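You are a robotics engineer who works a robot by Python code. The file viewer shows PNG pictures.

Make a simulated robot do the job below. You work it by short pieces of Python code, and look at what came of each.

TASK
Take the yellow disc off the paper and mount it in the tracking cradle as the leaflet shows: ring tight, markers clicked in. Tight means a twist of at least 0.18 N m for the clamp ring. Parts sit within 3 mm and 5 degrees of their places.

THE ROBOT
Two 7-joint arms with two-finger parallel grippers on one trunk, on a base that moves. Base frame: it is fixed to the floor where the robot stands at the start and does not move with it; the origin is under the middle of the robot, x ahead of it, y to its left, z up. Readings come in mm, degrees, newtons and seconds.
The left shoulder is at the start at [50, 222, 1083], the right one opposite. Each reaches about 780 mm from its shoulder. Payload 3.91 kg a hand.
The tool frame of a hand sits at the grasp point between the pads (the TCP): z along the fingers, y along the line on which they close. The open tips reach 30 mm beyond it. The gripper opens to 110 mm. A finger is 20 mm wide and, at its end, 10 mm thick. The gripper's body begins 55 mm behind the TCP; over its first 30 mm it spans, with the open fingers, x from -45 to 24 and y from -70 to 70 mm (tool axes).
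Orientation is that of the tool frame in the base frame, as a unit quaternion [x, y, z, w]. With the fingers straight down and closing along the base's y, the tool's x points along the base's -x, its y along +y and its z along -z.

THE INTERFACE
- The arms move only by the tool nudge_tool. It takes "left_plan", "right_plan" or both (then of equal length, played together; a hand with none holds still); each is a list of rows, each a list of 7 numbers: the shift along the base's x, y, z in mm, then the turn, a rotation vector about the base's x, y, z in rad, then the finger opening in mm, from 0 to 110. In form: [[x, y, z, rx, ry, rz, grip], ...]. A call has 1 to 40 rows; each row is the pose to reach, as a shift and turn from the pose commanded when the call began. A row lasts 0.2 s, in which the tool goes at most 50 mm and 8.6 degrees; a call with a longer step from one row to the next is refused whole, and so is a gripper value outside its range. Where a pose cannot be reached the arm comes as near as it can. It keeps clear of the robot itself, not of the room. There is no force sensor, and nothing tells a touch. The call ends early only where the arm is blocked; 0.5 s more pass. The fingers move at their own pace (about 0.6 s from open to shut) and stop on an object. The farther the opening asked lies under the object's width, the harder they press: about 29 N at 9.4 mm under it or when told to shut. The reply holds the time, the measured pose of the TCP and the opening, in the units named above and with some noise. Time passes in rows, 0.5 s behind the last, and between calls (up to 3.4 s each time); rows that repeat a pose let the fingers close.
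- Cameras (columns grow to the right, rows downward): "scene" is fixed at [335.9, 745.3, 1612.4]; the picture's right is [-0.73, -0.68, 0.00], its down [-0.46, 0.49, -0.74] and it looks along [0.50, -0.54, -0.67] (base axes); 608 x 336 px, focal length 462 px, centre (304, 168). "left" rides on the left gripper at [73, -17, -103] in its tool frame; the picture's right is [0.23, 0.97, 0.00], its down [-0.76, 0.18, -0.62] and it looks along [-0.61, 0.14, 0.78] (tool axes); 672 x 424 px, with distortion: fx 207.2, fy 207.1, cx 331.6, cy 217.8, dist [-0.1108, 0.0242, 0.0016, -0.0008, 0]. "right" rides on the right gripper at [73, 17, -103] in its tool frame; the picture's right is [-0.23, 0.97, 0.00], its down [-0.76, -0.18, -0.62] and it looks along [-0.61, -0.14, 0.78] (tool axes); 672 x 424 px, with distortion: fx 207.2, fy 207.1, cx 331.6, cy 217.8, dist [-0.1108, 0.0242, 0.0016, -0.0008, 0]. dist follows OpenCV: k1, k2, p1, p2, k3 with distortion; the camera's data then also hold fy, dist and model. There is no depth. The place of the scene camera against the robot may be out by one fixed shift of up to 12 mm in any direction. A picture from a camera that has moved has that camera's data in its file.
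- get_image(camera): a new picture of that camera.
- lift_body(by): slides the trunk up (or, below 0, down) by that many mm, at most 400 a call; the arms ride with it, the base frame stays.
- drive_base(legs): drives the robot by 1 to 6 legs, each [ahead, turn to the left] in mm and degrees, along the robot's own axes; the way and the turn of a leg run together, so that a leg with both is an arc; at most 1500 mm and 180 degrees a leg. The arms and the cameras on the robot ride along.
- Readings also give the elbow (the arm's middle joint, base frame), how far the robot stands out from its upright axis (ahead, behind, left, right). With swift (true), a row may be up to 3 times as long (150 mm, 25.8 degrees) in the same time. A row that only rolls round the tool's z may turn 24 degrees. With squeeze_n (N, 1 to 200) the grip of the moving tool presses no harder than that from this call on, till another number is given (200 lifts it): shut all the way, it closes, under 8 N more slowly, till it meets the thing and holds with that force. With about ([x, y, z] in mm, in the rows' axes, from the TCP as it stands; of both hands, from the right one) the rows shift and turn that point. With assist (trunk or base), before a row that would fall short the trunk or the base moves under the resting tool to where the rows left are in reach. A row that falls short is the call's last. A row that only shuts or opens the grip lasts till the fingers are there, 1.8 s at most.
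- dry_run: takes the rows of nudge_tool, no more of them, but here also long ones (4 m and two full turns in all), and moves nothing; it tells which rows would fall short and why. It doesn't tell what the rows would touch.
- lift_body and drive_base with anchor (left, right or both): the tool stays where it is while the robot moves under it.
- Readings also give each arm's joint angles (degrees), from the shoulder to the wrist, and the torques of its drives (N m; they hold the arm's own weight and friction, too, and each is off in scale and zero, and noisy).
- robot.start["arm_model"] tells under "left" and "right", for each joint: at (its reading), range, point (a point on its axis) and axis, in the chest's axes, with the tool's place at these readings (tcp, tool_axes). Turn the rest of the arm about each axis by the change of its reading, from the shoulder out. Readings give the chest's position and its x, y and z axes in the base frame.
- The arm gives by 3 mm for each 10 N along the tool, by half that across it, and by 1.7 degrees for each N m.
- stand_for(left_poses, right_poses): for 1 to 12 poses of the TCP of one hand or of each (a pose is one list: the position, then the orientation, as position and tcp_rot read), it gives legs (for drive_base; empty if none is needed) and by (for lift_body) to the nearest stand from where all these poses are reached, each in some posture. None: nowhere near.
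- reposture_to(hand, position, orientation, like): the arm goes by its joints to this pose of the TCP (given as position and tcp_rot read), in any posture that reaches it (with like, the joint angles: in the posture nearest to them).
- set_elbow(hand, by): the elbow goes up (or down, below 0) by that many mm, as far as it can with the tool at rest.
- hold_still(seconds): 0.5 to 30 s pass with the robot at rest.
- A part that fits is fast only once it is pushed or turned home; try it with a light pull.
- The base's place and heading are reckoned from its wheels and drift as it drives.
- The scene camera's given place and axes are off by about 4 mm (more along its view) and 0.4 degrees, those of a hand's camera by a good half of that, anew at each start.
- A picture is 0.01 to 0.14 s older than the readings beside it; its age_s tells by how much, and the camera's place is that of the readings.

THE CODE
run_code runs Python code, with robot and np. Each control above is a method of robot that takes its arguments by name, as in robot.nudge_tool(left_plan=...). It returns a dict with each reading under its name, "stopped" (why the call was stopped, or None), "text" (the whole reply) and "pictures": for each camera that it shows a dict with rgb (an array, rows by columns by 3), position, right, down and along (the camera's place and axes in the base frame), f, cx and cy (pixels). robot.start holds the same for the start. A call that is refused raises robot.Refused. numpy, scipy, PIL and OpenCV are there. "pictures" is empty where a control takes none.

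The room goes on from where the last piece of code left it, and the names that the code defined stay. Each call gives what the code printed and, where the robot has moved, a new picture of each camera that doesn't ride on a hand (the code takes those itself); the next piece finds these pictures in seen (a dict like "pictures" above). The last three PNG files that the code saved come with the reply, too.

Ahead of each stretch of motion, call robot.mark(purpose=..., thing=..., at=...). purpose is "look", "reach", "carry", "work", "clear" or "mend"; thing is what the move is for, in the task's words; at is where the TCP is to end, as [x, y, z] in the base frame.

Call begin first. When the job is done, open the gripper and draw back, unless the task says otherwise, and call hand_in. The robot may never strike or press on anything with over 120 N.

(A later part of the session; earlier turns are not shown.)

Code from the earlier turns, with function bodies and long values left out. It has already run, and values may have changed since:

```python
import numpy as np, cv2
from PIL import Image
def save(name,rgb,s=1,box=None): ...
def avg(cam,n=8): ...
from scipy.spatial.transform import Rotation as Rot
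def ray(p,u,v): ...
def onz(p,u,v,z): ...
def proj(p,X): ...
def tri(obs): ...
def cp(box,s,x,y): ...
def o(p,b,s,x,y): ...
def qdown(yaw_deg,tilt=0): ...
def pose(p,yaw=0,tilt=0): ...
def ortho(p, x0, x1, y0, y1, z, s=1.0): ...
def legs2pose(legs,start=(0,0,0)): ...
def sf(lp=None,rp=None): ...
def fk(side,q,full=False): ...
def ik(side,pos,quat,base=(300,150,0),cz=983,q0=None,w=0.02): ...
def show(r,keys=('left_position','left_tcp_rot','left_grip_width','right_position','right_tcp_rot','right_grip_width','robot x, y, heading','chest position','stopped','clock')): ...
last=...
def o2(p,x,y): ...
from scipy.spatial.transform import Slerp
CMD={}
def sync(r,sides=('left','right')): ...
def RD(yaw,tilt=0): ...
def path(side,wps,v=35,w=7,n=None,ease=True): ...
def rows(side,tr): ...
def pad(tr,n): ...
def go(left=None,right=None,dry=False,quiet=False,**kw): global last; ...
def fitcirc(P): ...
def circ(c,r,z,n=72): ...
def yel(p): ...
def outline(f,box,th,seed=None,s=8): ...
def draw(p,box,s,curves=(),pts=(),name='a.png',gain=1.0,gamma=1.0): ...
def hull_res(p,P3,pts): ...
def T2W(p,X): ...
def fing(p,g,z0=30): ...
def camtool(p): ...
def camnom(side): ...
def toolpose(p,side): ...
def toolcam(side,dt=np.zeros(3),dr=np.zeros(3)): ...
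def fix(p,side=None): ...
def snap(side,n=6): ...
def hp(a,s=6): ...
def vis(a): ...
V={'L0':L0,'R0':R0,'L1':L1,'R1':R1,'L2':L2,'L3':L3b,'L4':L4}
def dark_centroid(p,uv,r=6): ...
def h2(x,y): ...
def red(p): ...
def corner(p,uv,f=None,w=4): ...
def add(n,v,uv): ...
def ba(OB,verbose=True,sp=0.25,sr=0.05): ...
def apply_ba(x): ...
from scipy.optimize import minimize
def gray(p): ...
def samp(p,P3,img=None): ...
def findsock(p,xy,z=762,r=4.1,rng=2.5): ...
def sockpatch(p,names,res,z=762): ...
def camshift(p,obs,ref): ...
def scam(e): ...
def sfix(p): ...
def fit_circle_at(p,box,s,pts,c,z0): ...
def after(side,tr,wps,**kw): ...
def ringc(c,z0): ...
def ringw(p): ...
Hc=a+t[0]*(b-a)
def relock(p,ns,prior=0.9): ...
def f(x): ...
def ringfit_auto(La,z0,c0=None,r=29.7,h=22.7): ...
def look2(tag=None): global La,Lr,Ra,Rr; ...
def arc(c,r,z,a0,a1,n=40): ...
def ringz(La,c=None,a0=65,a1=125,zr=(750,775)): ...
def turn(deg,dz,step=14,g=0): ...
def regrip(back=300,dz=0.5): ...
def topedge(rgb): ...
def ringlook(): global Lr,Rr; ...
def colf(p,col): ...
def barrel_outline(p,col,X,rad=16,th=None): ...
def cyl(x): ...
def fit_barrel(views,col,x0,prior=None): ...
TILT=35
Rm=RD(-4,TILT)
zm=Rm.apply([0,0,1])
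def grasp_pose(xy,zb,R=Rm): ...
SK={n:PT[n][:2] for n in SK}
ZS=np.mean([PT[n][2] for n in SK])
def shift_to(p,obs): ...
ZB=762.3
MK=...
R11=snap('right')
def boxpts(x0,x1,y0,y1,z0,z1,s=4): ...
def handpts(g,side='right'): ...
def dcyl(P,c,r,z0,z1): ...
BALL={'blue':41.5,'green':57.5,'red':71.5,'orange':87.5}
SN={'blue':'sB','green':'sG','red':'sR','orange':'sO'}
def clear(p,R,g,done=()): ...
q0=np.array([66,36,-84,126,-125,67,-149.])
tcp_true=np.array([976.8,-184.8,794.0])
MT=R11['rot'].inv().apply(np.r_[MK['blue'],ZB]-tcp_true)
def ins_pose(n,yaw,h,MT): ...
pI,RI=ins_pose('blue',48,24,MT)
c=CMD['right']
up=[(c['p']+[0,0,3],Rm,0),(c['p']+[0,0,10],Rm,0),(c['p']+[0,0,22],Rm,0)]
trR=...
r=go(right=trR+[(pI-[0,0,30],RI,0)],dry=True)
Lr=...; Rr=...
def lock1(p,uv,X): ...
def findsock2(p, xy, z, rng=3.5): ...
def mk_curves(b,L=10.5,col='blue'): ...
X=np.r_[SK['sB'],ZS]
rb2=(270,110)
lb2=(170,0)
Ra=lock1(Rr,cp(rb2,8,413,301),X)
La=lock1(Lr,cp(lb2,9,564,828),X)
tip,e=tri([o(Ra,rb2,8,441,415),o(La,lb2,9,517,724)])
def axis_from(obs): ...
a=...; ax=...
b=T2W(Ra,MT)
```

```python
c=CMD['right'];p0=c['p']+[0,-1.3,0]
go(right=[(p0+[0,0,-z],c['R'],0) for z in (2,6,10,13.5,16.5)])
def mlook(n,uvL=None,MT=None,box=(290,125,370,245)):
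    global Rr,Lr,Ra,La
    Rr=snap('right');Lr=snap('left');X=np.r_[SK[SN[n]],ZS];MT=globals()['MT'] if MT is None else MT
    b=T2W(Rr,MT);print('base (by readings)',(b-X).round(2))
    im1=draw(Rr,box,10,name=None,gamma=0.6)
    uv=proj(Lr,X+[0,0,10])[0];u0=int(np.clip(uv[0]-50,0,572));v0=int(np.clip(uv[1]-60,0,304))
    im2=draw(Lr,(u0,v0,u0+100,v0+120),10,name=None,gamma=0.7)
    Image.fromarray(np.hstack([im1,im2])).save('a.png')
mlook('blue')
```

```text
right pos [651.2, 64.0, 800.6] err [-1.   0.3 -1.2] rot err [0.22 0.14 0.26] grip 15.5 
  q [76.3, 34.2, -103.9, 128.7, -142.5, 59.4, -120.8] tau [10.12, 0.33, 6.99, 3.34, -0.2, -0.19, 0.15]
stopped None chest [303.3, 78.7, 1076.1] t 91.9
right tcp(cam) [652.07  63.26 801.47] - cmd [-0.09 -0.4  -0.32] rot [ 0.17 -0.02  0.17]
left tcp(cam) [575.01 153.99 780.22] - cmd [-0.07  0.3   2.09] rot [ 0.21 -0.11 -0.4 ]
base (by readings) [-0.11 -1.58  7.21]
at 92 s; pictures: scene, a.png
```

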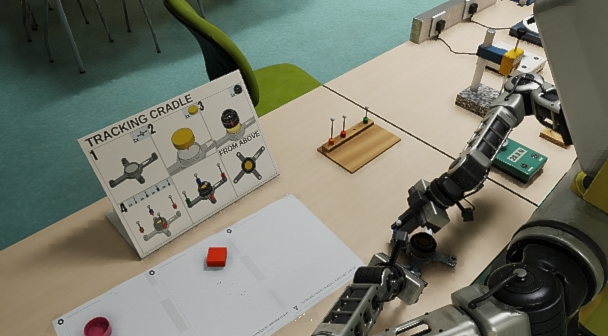

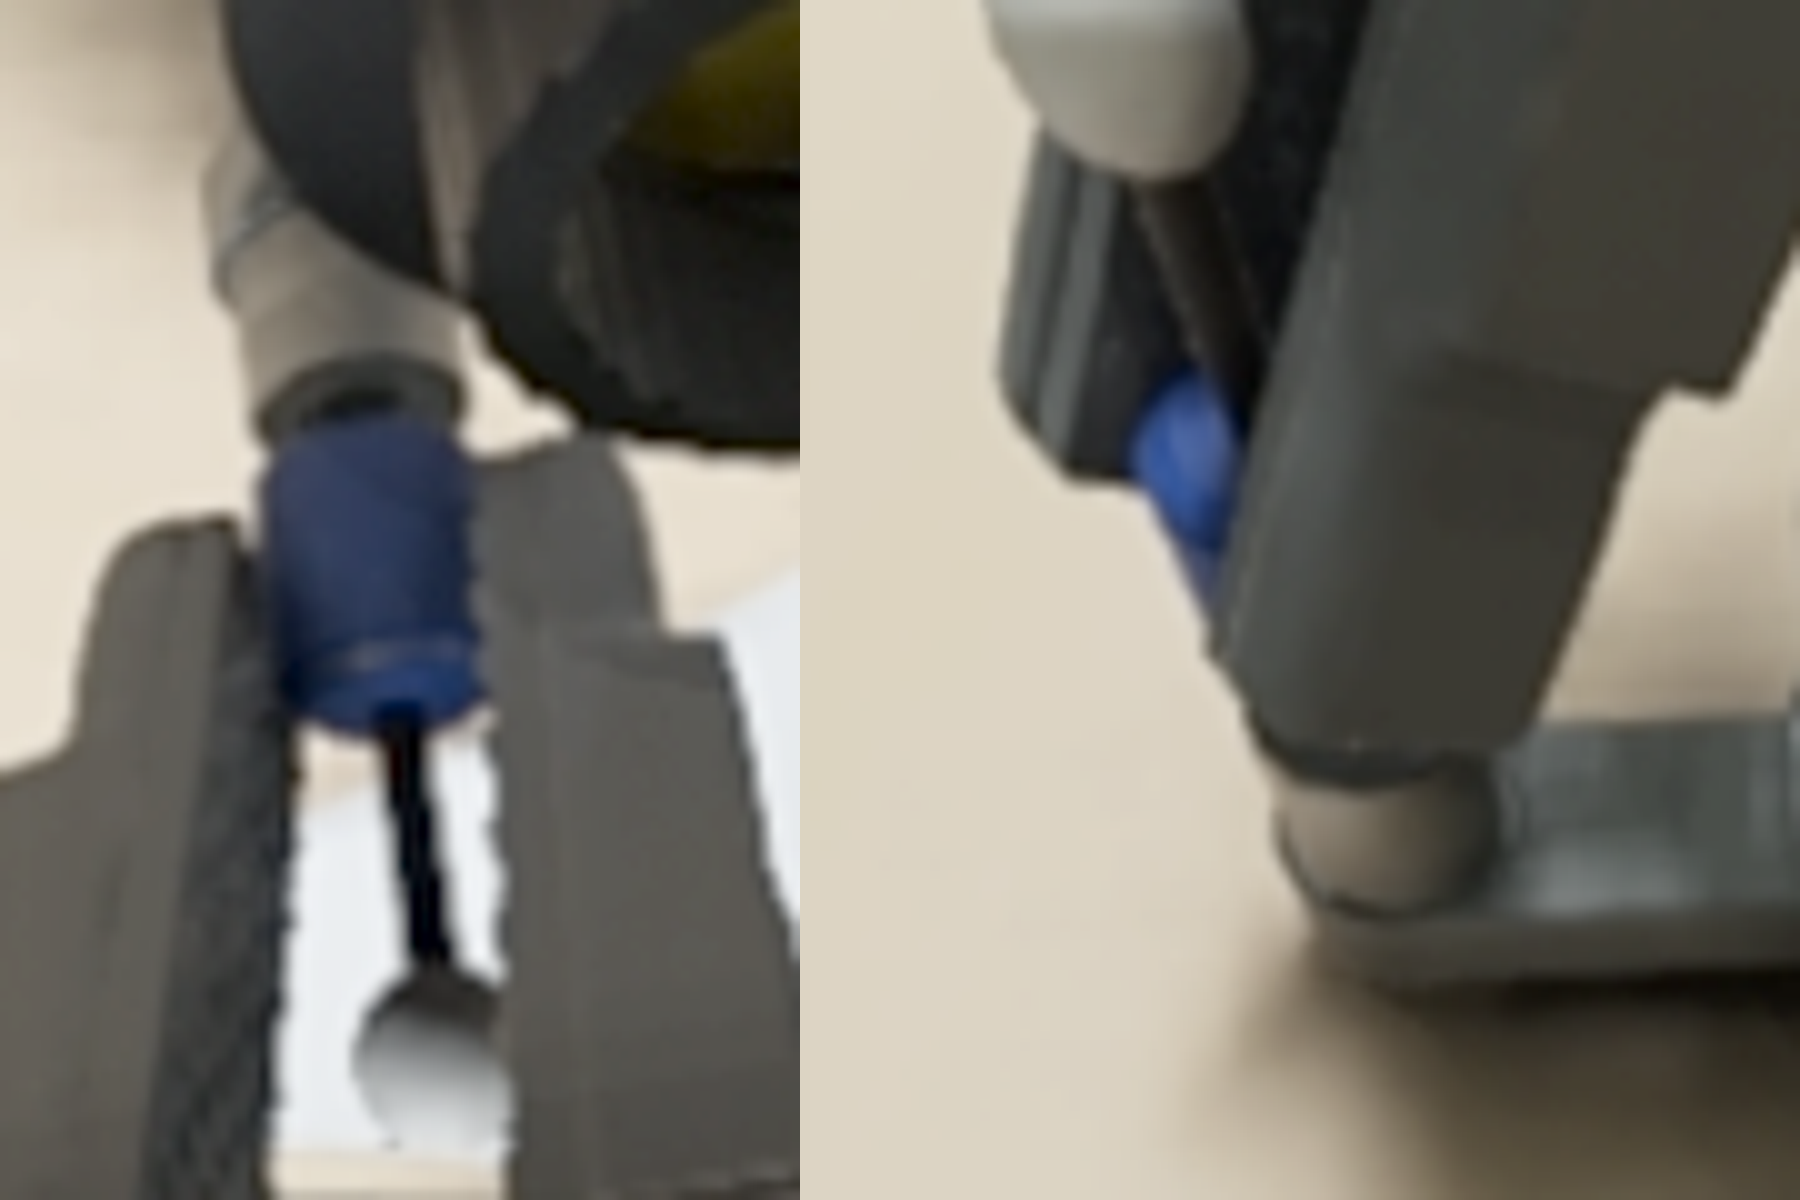

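```python
def force(r,r0,side='right'):
    # tip force estimate from the change of drive torques
    q=np.array(r[side+'_joint angles']);p0,R0_=fk(side,q);J=np.zeros((3,7))
    for i in range(7):
        d=np.zeros(7);d[i]=0.01;p1,R1_=fk(side,q+d);J[:,i]=((p1+R1_@MT)-(p0+R0_@MT))/np.radians(0.01)/1000
    dt=np.array(r[side+'_joint torques'])-np.array(r0[side+'_joint torques']);w=np.array([1,1,1,1.3,4,4,4])
    return np.linalg.lstsq(J.T*w[:,None],dt*w,rcond=None)[0].round(1)
rfree=last
robot.mark(purpose='work',thing='blue marker (press home)',at=list(map(float,CMD['right']['p']-[0,0,6])))
c=CMD['right'];pseat=c['p'].copy()
go(right=[(c['p']+[0,0,-z],c['R'],0) for z in (2.5,5,7,8.5,10)])
print('force on marker',force(last,rfree));mlook('blue')
```

```text
right pos [651.0, 65.4, 794.8] err [-1.2  1.7  3. ] rot err [ 0.47 -0.15  0.29] grip 15.5 
  q [75.4, 34.2, -104.2, 128.2, -143.9, 58.7, -120.8] tau [6.93, 2.11, 3.4, 1.39, 0.15, 0.38, 0.25]
stopped None chest [300.2, 77.9, 1075.6] t 93.2
force on marker [  2.7   1.4 -11.2]
right tcp(cam) [650.83  63.98 795.42] - cmd [-1.34  0.33  3.63] rot [ 0.48 -0.17  0.35]
left tcp(cam) [574.99 153.95 780.22] - cmd [-0.09  0.26  2.08] rot [ 0.2  -0.14 -0.37]
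base (by readings) [-1.31 -0.65  1.24]
at 93 s; pictures: scene, a.png
```

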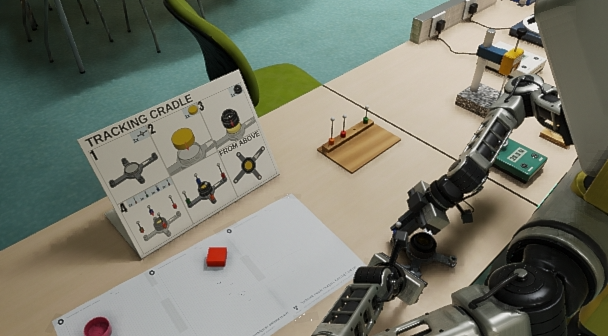

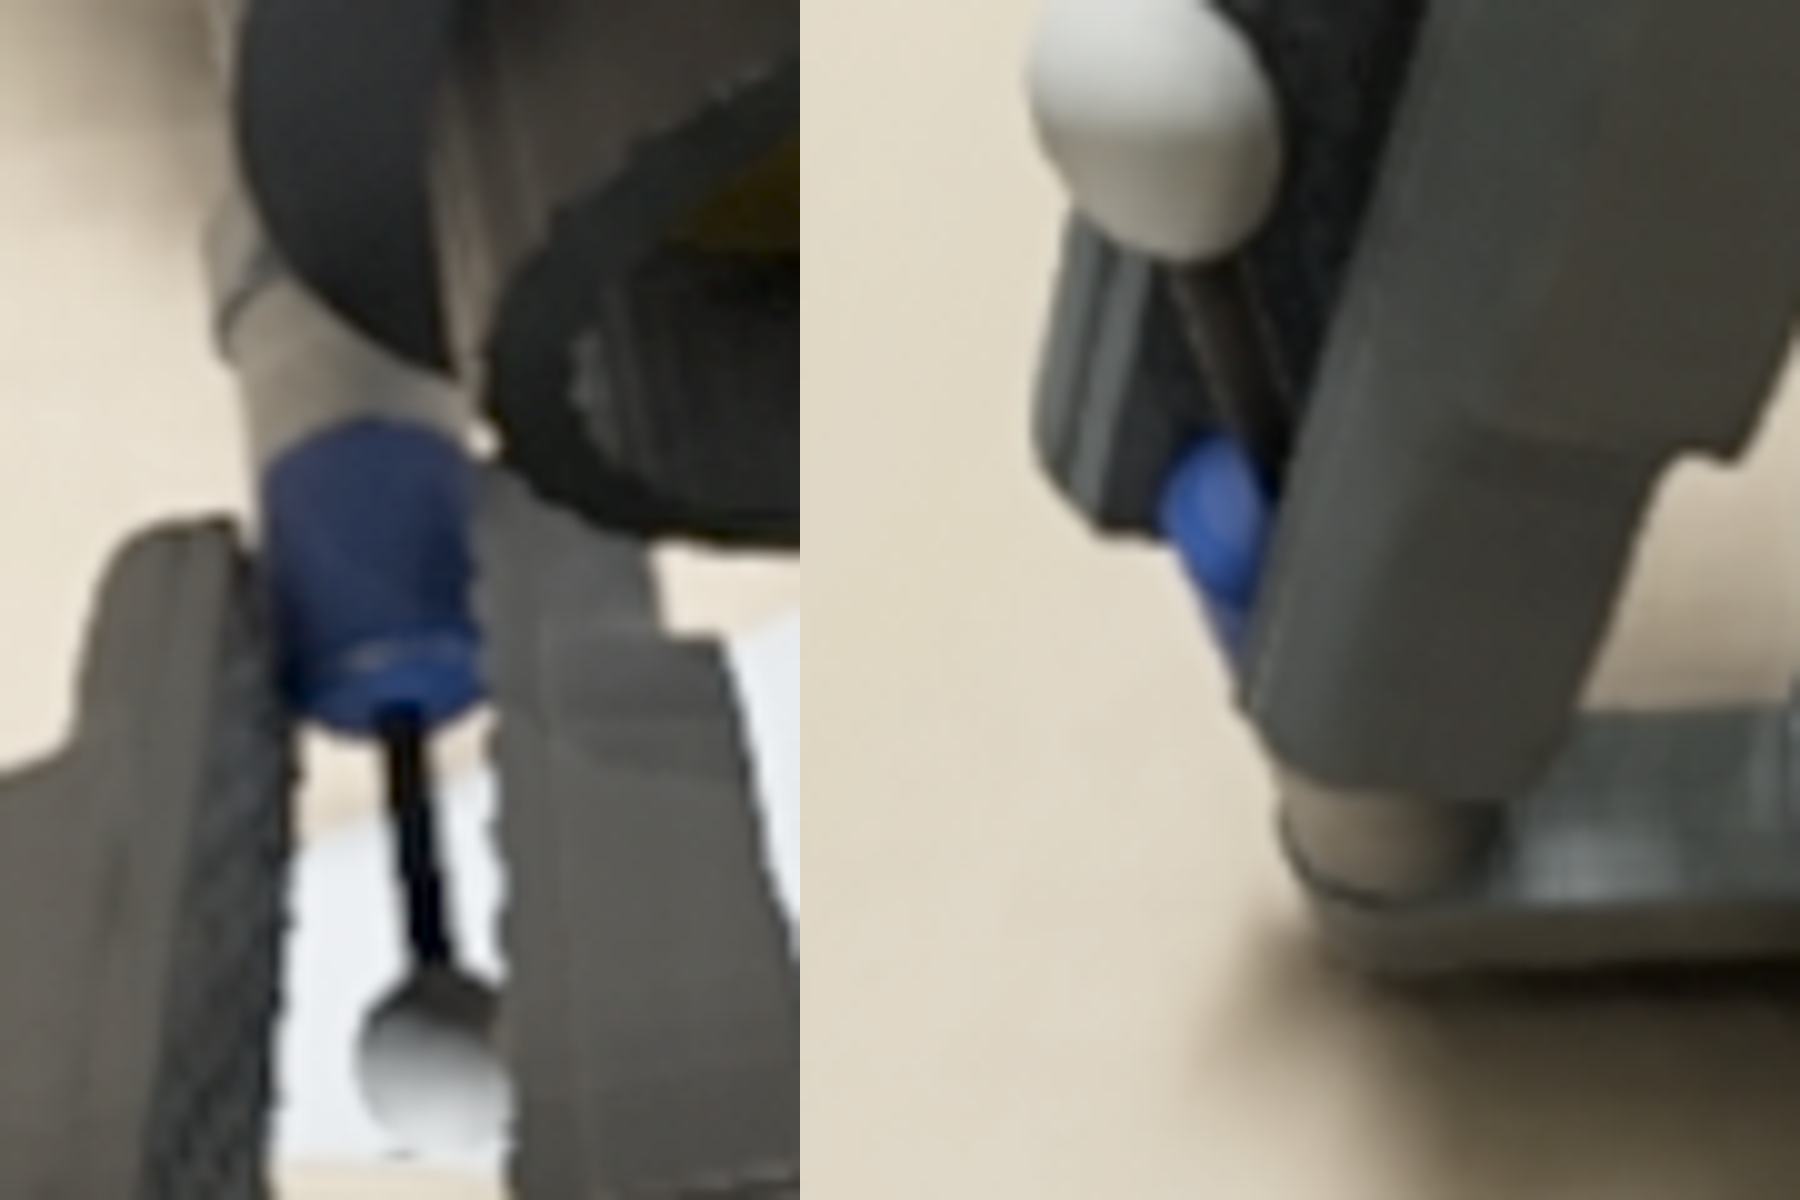

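```python
Lpress=Lr;Rpress=Rr
robot.mark(purpose='work',thing='blue marker (light pull)',at=list(map(float,pseat-[0,0,3])))
c=CMD['right']
go(right=[(pseat+[0,0,-z],c['R'],0) for z in (7.5,6,4.5,3)],squeeze_n=3)
print('force on marker',force(last,rfree));mlook('blue')
```

```text
right pos [651.1, 64.7, 796.5] err [-1.1  1.  -2.3] rot err [0.01 0.08 0.15] grip 16.7 
  q [75.9, 33.9, -104.1, 128.3, -142.9, 59.5, -120.7] tau [12.51, 1.73, 9.04, 3.41, -0.83, -0.22, 0.2]
stopped None chest [301.0, 78.0, 1076.5] t 94.4
force on marker [ 0.9 -2.1  6.5]
right tcp(cam) [652.12  65.41 797.51] - cmd [-0.04  1.75 -1.28] rot [-0.04  0.15  0.11]
left tcp(cam) [574.91 153.99 780.41] - cmd [-0.17  0.3   2.27] rot [ 0.21 -0.16 -0.43]
base (by readings) [-0.14  0.44  3.19]
at 94 s; pictures: scene, a.png
```

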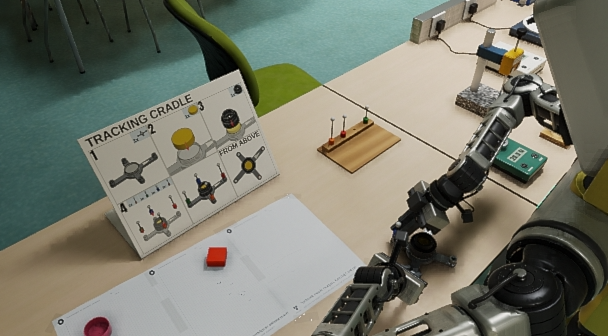

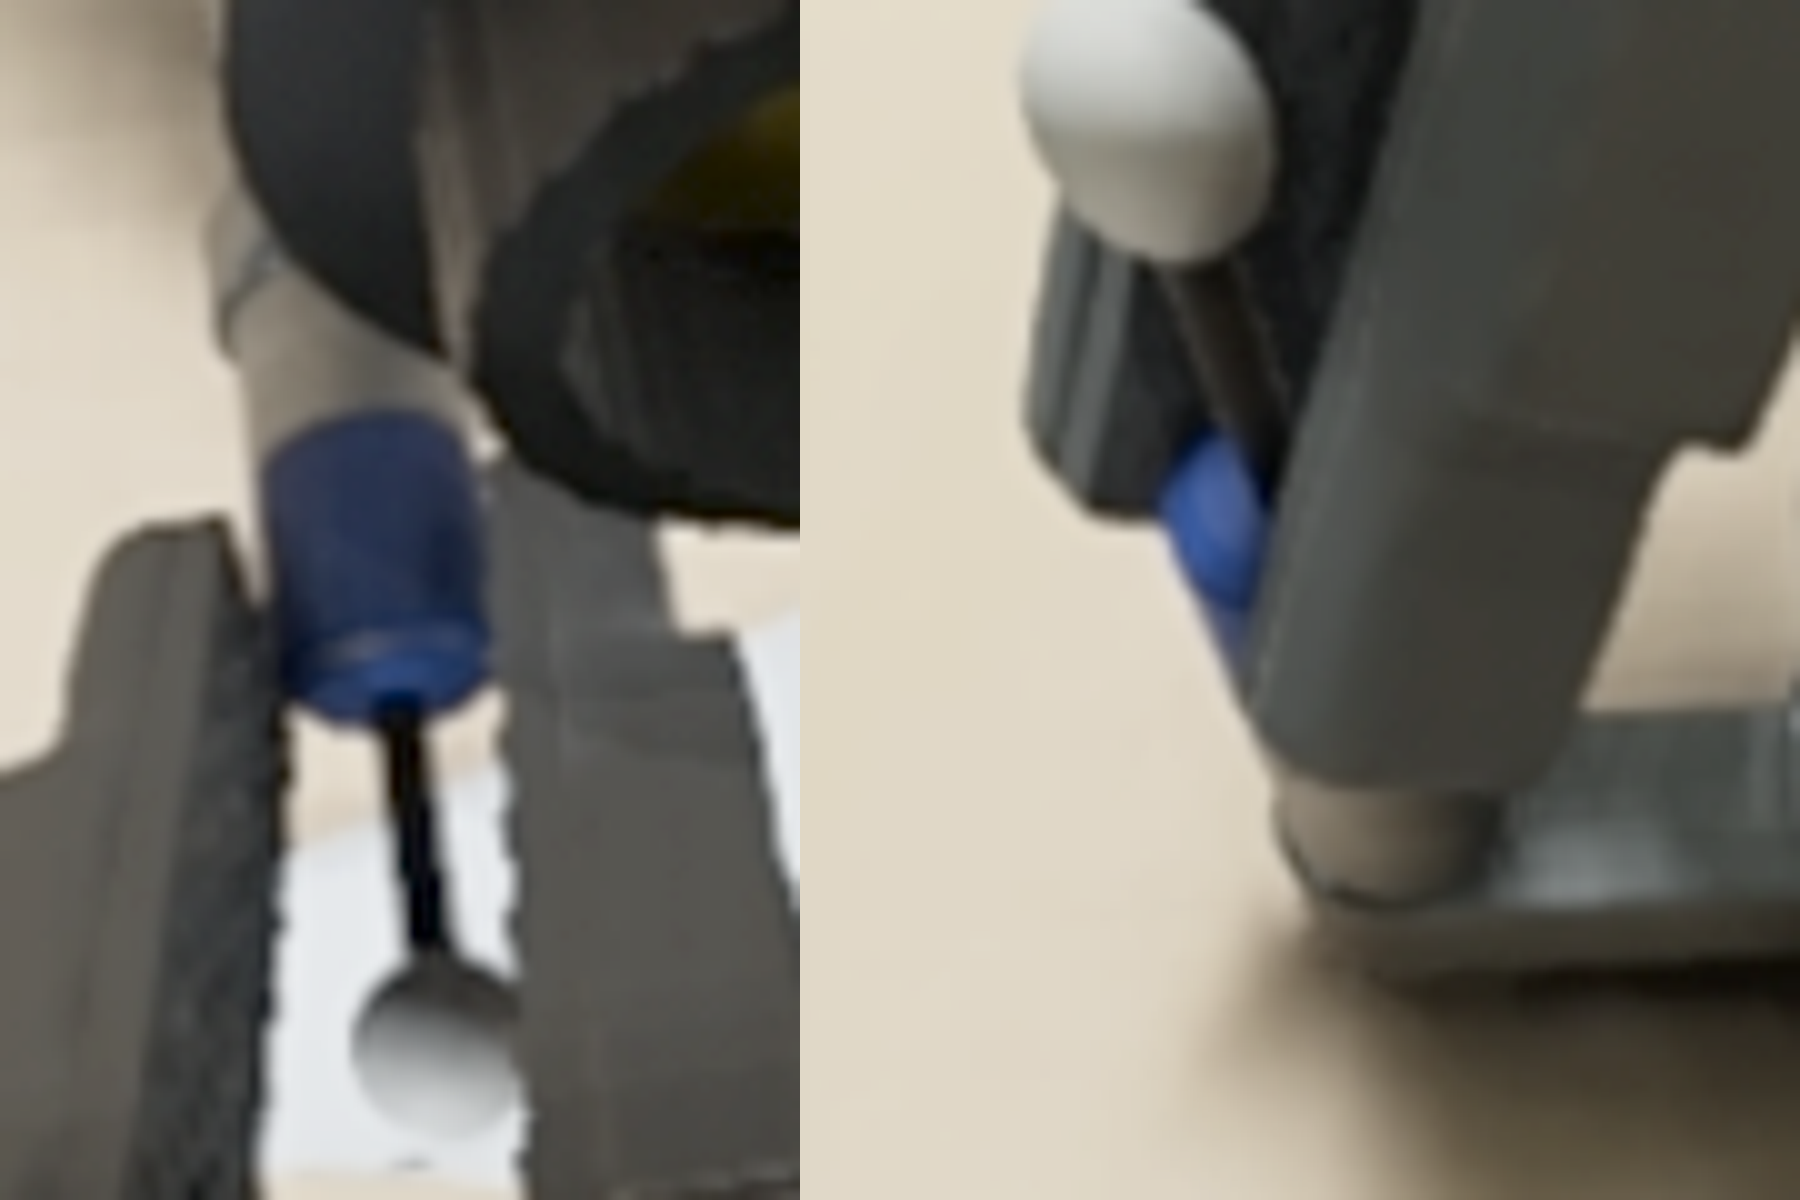

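```python
DONE=['blue']
def dense(tr):
    out=[]
    for a,b in zip(tr[:-1],tr[1:]):
        out.append(a);out.append(((a[0]+b[0])/2,Slerp([0,1],Rot.concatenate([a[1],b[1]]))(0.5),(a[2]+b[2])/2))
    return out+[tr[-1]]
def minclear(tr,done,skip=0):
    cs=[clear(p,R,max(g,16),done) for p,R,g in dense(tr)[skip:]];return {k:min(c_[k] for c_ in cs) for k in cs[0]}
def fetch_path(n,via,back=55,up=8):
    c=CMD['right'];zt=c['R'].apply([0,0,1])
    G=grasp_pose(MK[n],ZB)+[0.8,0,0.6];pre=G-zm*22+[0,0,2]
    op=[(c['p'],c['R'],26)]
    return after('right',op,[(c['p']-zt*back+[0,0,up],None,28)]+via+[(pre+[-35,3,28],Rm,32),(pre,Rm,30)],v=40),G
trR,G=fetch_path('red',[(np.array([770,-45,868.]),RD(24,TILT),30)])
print(len(trR),minclear(trR,DONE))
r=go(right=trR+[(G,Rm,30)],dry=True)
def rackview(p,name='a.png',ns=None):
    draw(p,(220,120,450,280),6,[c_ for n in (ns or [k for k in MK if k not in DONE]) for c_ in (circ(MK[n],8,ZB+15.5),circ(MK[n],8,ZB))],name=name)
if 'every row is in reach' in r['text']:
    robot.mark(purpose='reach',thing='red marker',at=list(map(float,G)))
    go(right=trR,squeeze_n=28)
    Rr=snap('right');Lr=snap('left');rackview(Rr);save('left.png',Lr['rgb'],2)
```

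```text
17 {'ring': 8.2, 'blue': 4.8}
every row is in reach
right pos [966.4, -134.3, 815.6] err [-2.  -0.9 -0. ] rot err [0.13 0.19 0.19] grip 31.0 
  q [80.5, 27.5, -94.3, 62.2, -119.7, 52.8, -130.5] tau [15.91, 1.26, 7.18, 1.85, -0.32, -0.49, 0.26]
stopped None chest [302.3, 77.8, 1076.9] t 98.4
right tcp(cam) [ 967.24 -134.7   816.61] - cmd [-1.16 -1.29  1.01] rot [0.14 0.16 0.12]
left tcp(cam) [574.89 154.   780.21] - cmd [-0.19  0.31  2.07] rot [ 0.21 -0.15 -0.41]
at 98 s; pictures: scene, a.png, left.png
```

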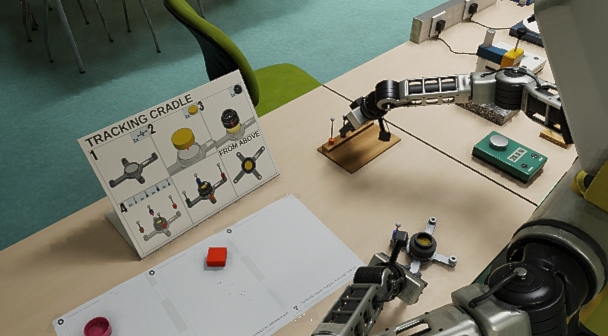

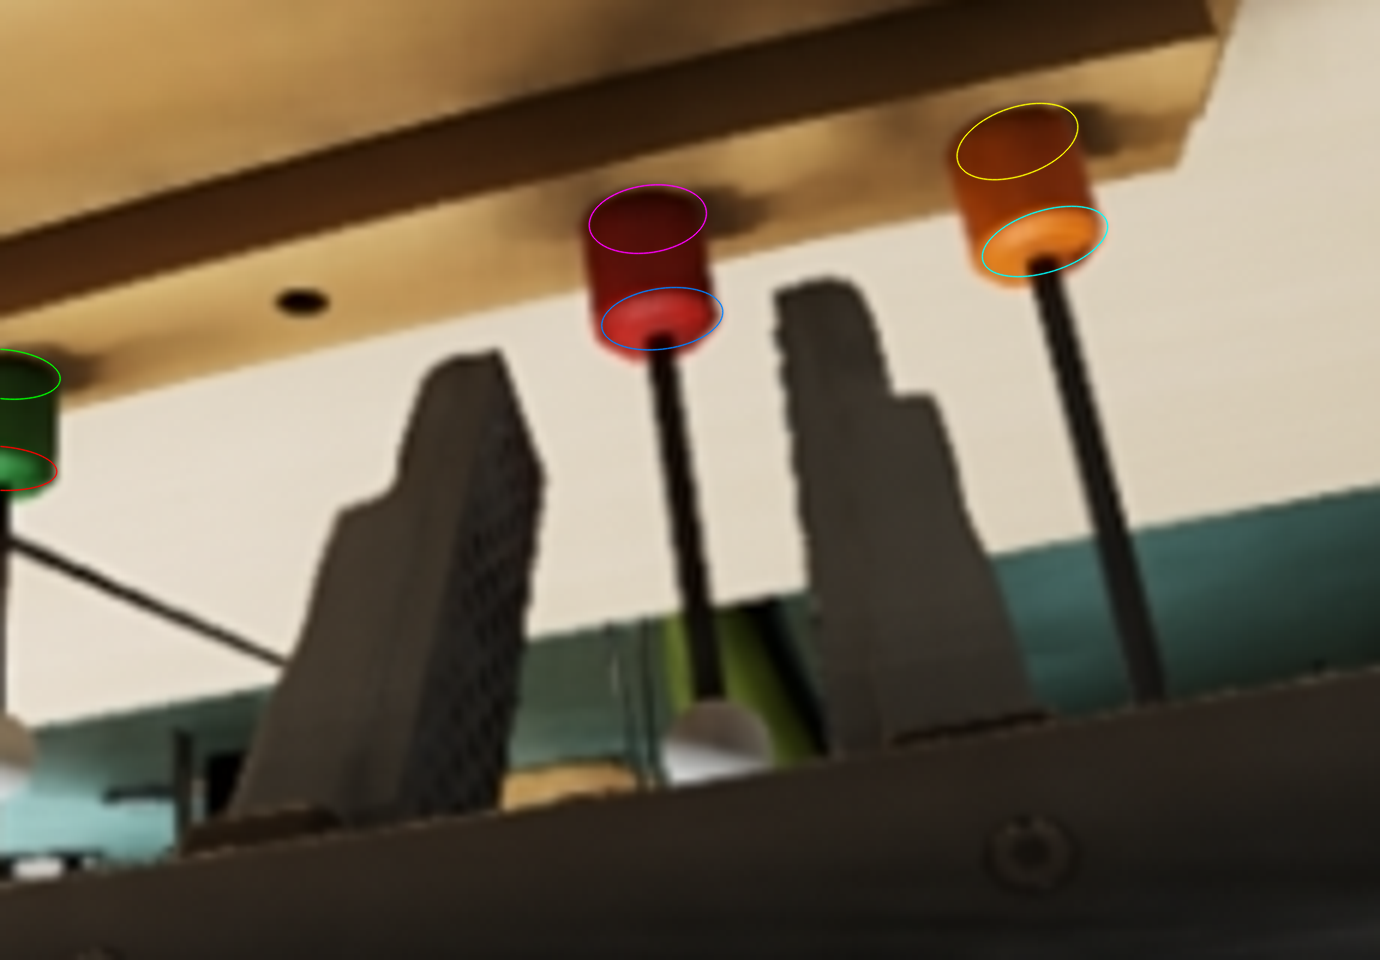

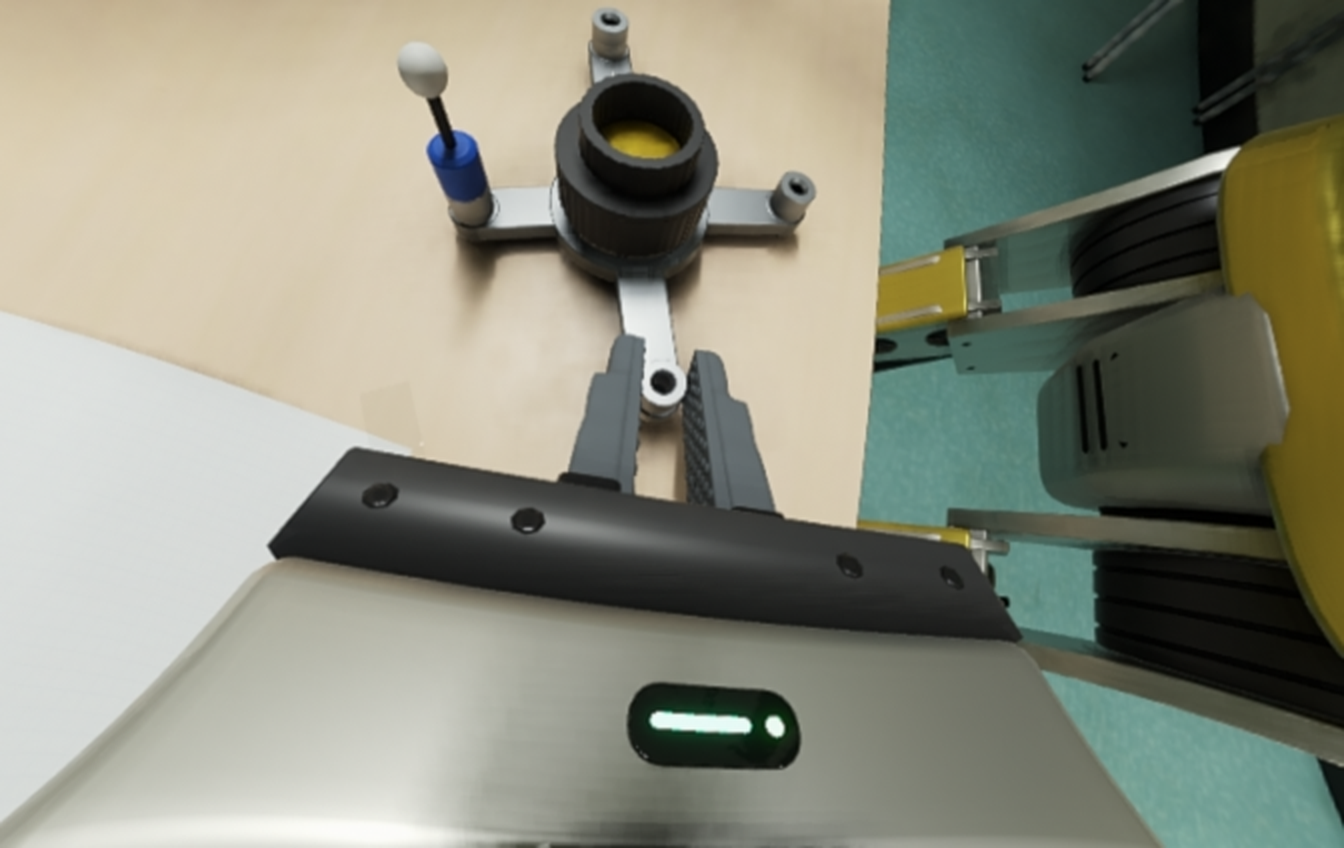

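```python
Rblue=R11
def grab(G):
    t=path('right',[(G,Rm,26)],v=12)
    go(right=t+[(G,Rm,20),(G,Rm,0),(G,Rm,0),(G,Rm,0)],squeeze_n=28)
    p=snap('right')
    Image.fromarray(np.hstack([draw(q,(290,145,370,255),10,name=None,gamma=0.6) for q in (Rblue,p)])).save('a.png');return p
Rg_=grab(G+[0.2,0,-0.3])
def carry_path(n,yaw,via,h=20,MT=MT):
    c=CMD['right'];pI,RI=ins_pose(n,yaw,h,MT)
    up=[(c['p']+[0,0,z],Rm,0) for z in (3,10,22)]
    return after('right',up,[(c['p']+[-25,4,48],RD(-2,TILT),0)]+via+[(pI+[7,-4,12],RD(yaw-2,TILT),0),(pI,RI,0)],v=40),pI,RI
for yaw in (55,62):
    trR,pI,RI=carry_path('red',yaw,[(np.array([770,-85,850.]),RD(28,TILT),0)])
    print(yaw,len(trR),minclear(trR,DONE));r=go(right=trR+[(pI-[0,0,26],RI,0)],dry=True)
```

```text
right pos [980.2, -134.5, 796.0] err [-1.  -0.2  0.7] rot err [0.13 0.19 0.19] grip 15.8 
  q [78.3, 23.6, -94.1, 53.9, -118.3, 49.4, -134.3] tau [16.35, 0.63, 6.66, 1.61, -0.17, -0.41, 0.24]
stopped None chest [302.3, 77.8, 1076.9] t 100.9
right tcp(cam) [ 981.15 -134.68  796.38] - cmd [-0.04 -0.39  1.1 ] rot [-0.01  0.26  0.09]
55 17 {'ring': 44.4, 'blue': 90.3}
every row is in reach
62 18 {'ring': 45.0, 'blue': 92.5}
every row is in reach
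at 101 s; pictures: scene, a.png
```

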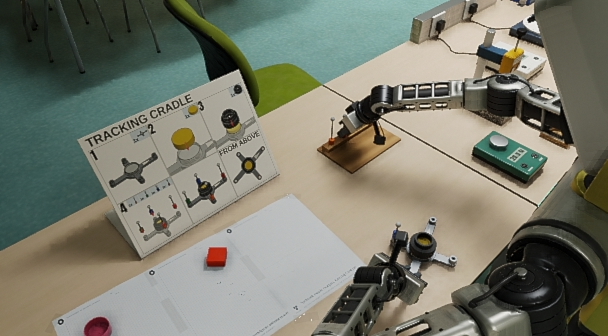

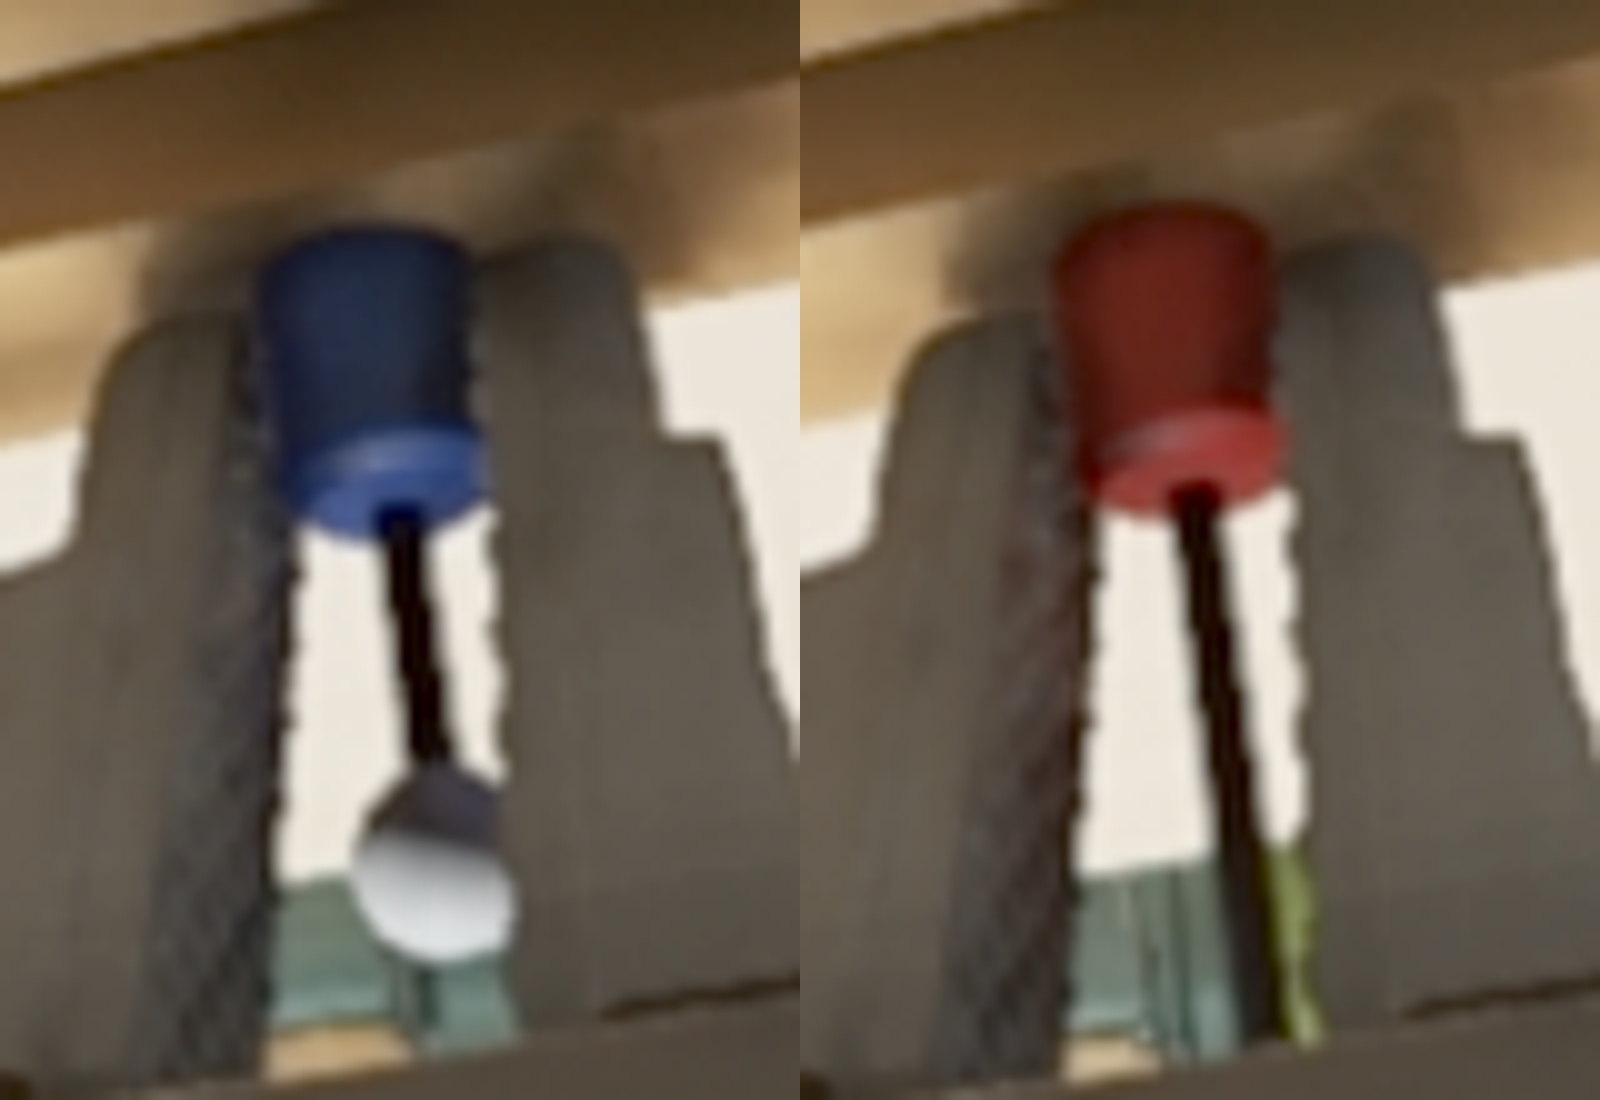

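```python
MTb=MT.copy();MT=MTb+Rm.inv().apply([-0.3,0,-1.7])
trR,pI,RI=carry_path('red',58,[(np.array([770,-85,850.]),RD(28,TILT),0)],MT=MT)
robot.mark(purpose='carry',thing='red marker',at=list(map(float,pI-[0,0,20])))
go(right=trR)
Rr=snap('right');Lr=snap('left');save('right.png',Rr['rgb'],2)
draw(Rr,(290,125,370,245),10,name='a.png',gamma=0.6);draw(Lr,(270,0,340,50),14,name='b.png',gamma=0.7)
```

```text
right pos [619.3, -42.8, 816.5] err [0.2 0.9 0.5] rot err [ 0.01  0.29 -0.01] grip 15.8 
  q [78.1, 63.7, -105.6, 140.1, -130.2, 45.7, -151.2] tau [8.1, 2.06, 6.74, 3.88, -0.02, -0.64, 0.19]
stopped None chest [302.3, 77.8, 1076.8] t 104.8
right tcp(cam) [618.11 -43.08 817.12] - cmd [-0.99  0.65  1.13] rot [-0.1   0.16 -0.01]
left tcp(cam) [574.85 154.05 780.24] - cmd [-0.23  0.37  2.1 ] rot [ 0.19 -0.08 -0.4 ]
at 105 s; pictures: scene, right.png, a.png, b.png
```

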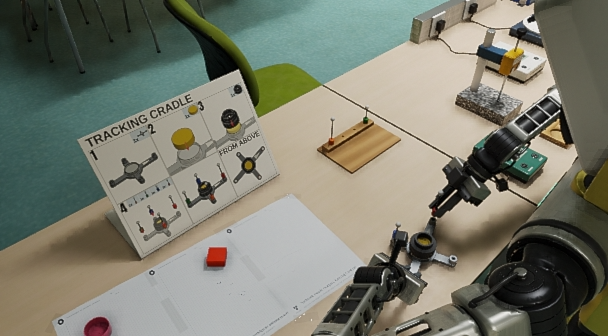

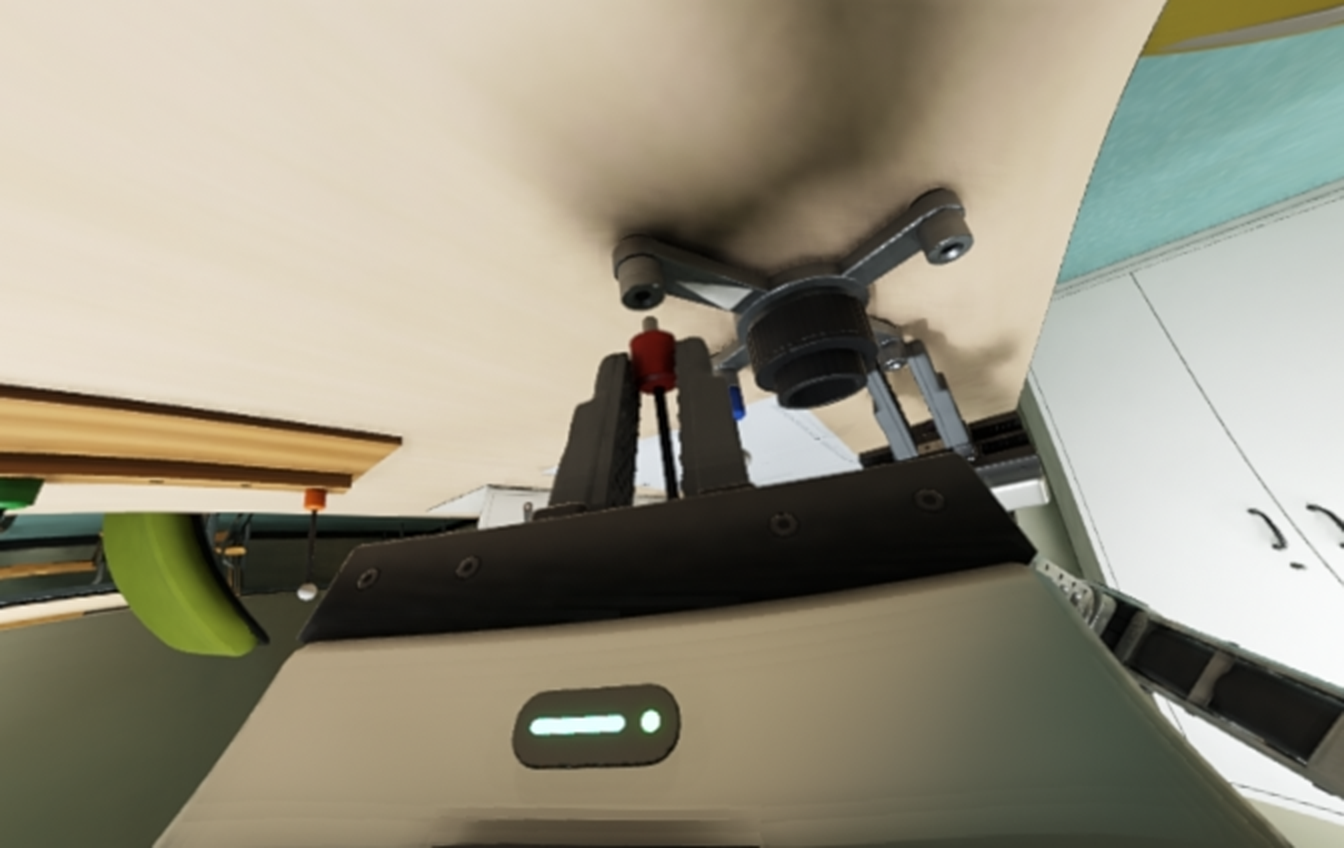

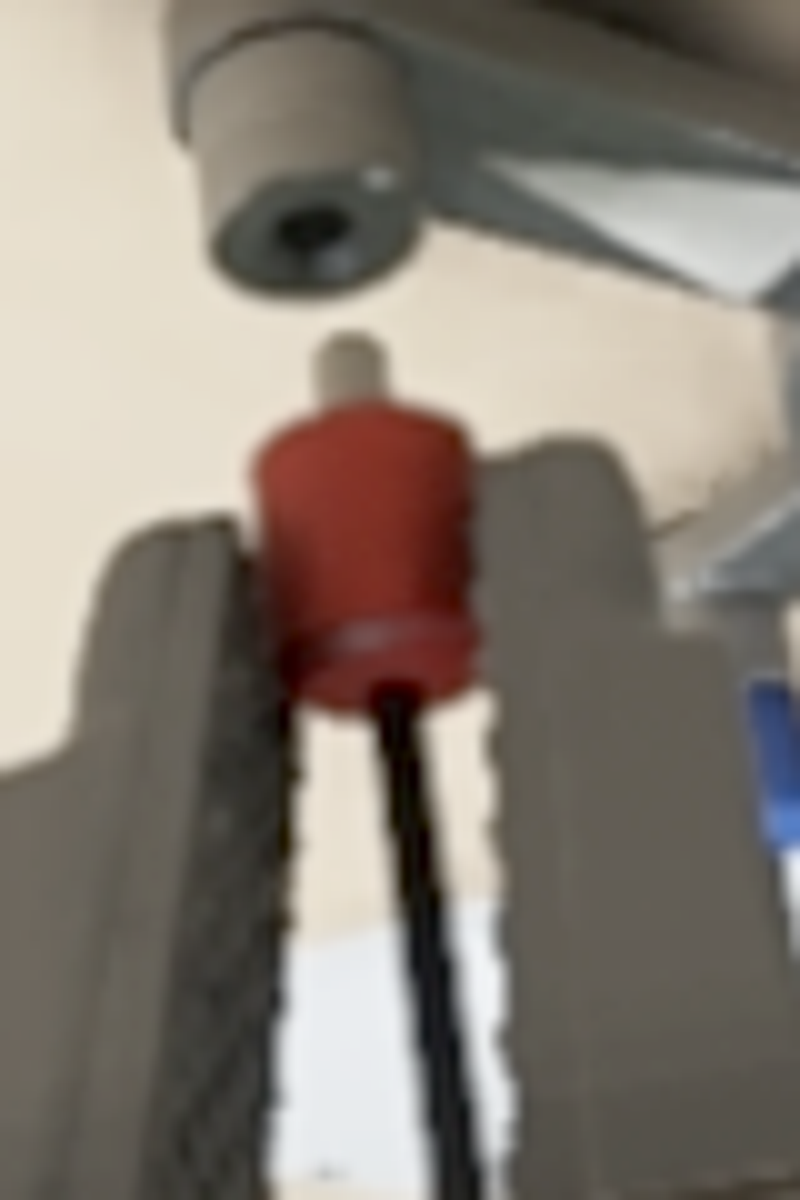

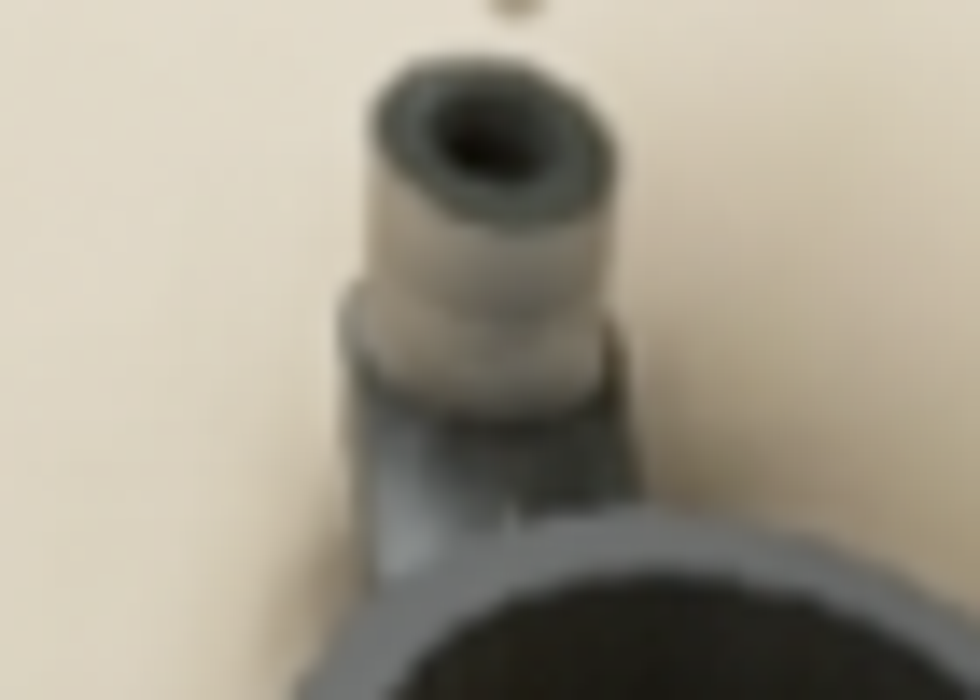

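```python
X=np.r_[SK['sR'],ZS];rb3=(290,125)
Ra=lock1(Rr,cp(rb3,10,316,235),X);La=lock1(Lr,cp((270,0),14,494,144),X)
print('from tool model',T2W(Ra,MT)-X)
tip,e=tri([o(Ra,rb3,10,350,348),o(La,(270,0),14,515,-3)]);print('tip',tip-X,e)
b=T2W(Ra,MT)
draw(Ra,(290,125,370,245),10,mk_curves(b,10,'red')+[circ(X,8.3,ZS),circ(X,4.3,ZS)],name='a.png',gamma=0.6)
draw(La,(270,0,340,50),14,mk_curves(b,10,'red')+[circ(X,8.3,ZS),circ(X,4.3,ZS)],name='b.png',gamma=0.7)
```

```text
lock shift [-0.06 -0.26 -0.32]
 lock shift [ 1.29  1.1  -1.45]
from tool model [-1.14351578  0.33000024 20.76340605]
tip [-0.88989283  1.41049253  9.82379058] [0.2721406518476432, 0.27214065184764447]
at 105 s; pictures: a.png, b.png
```

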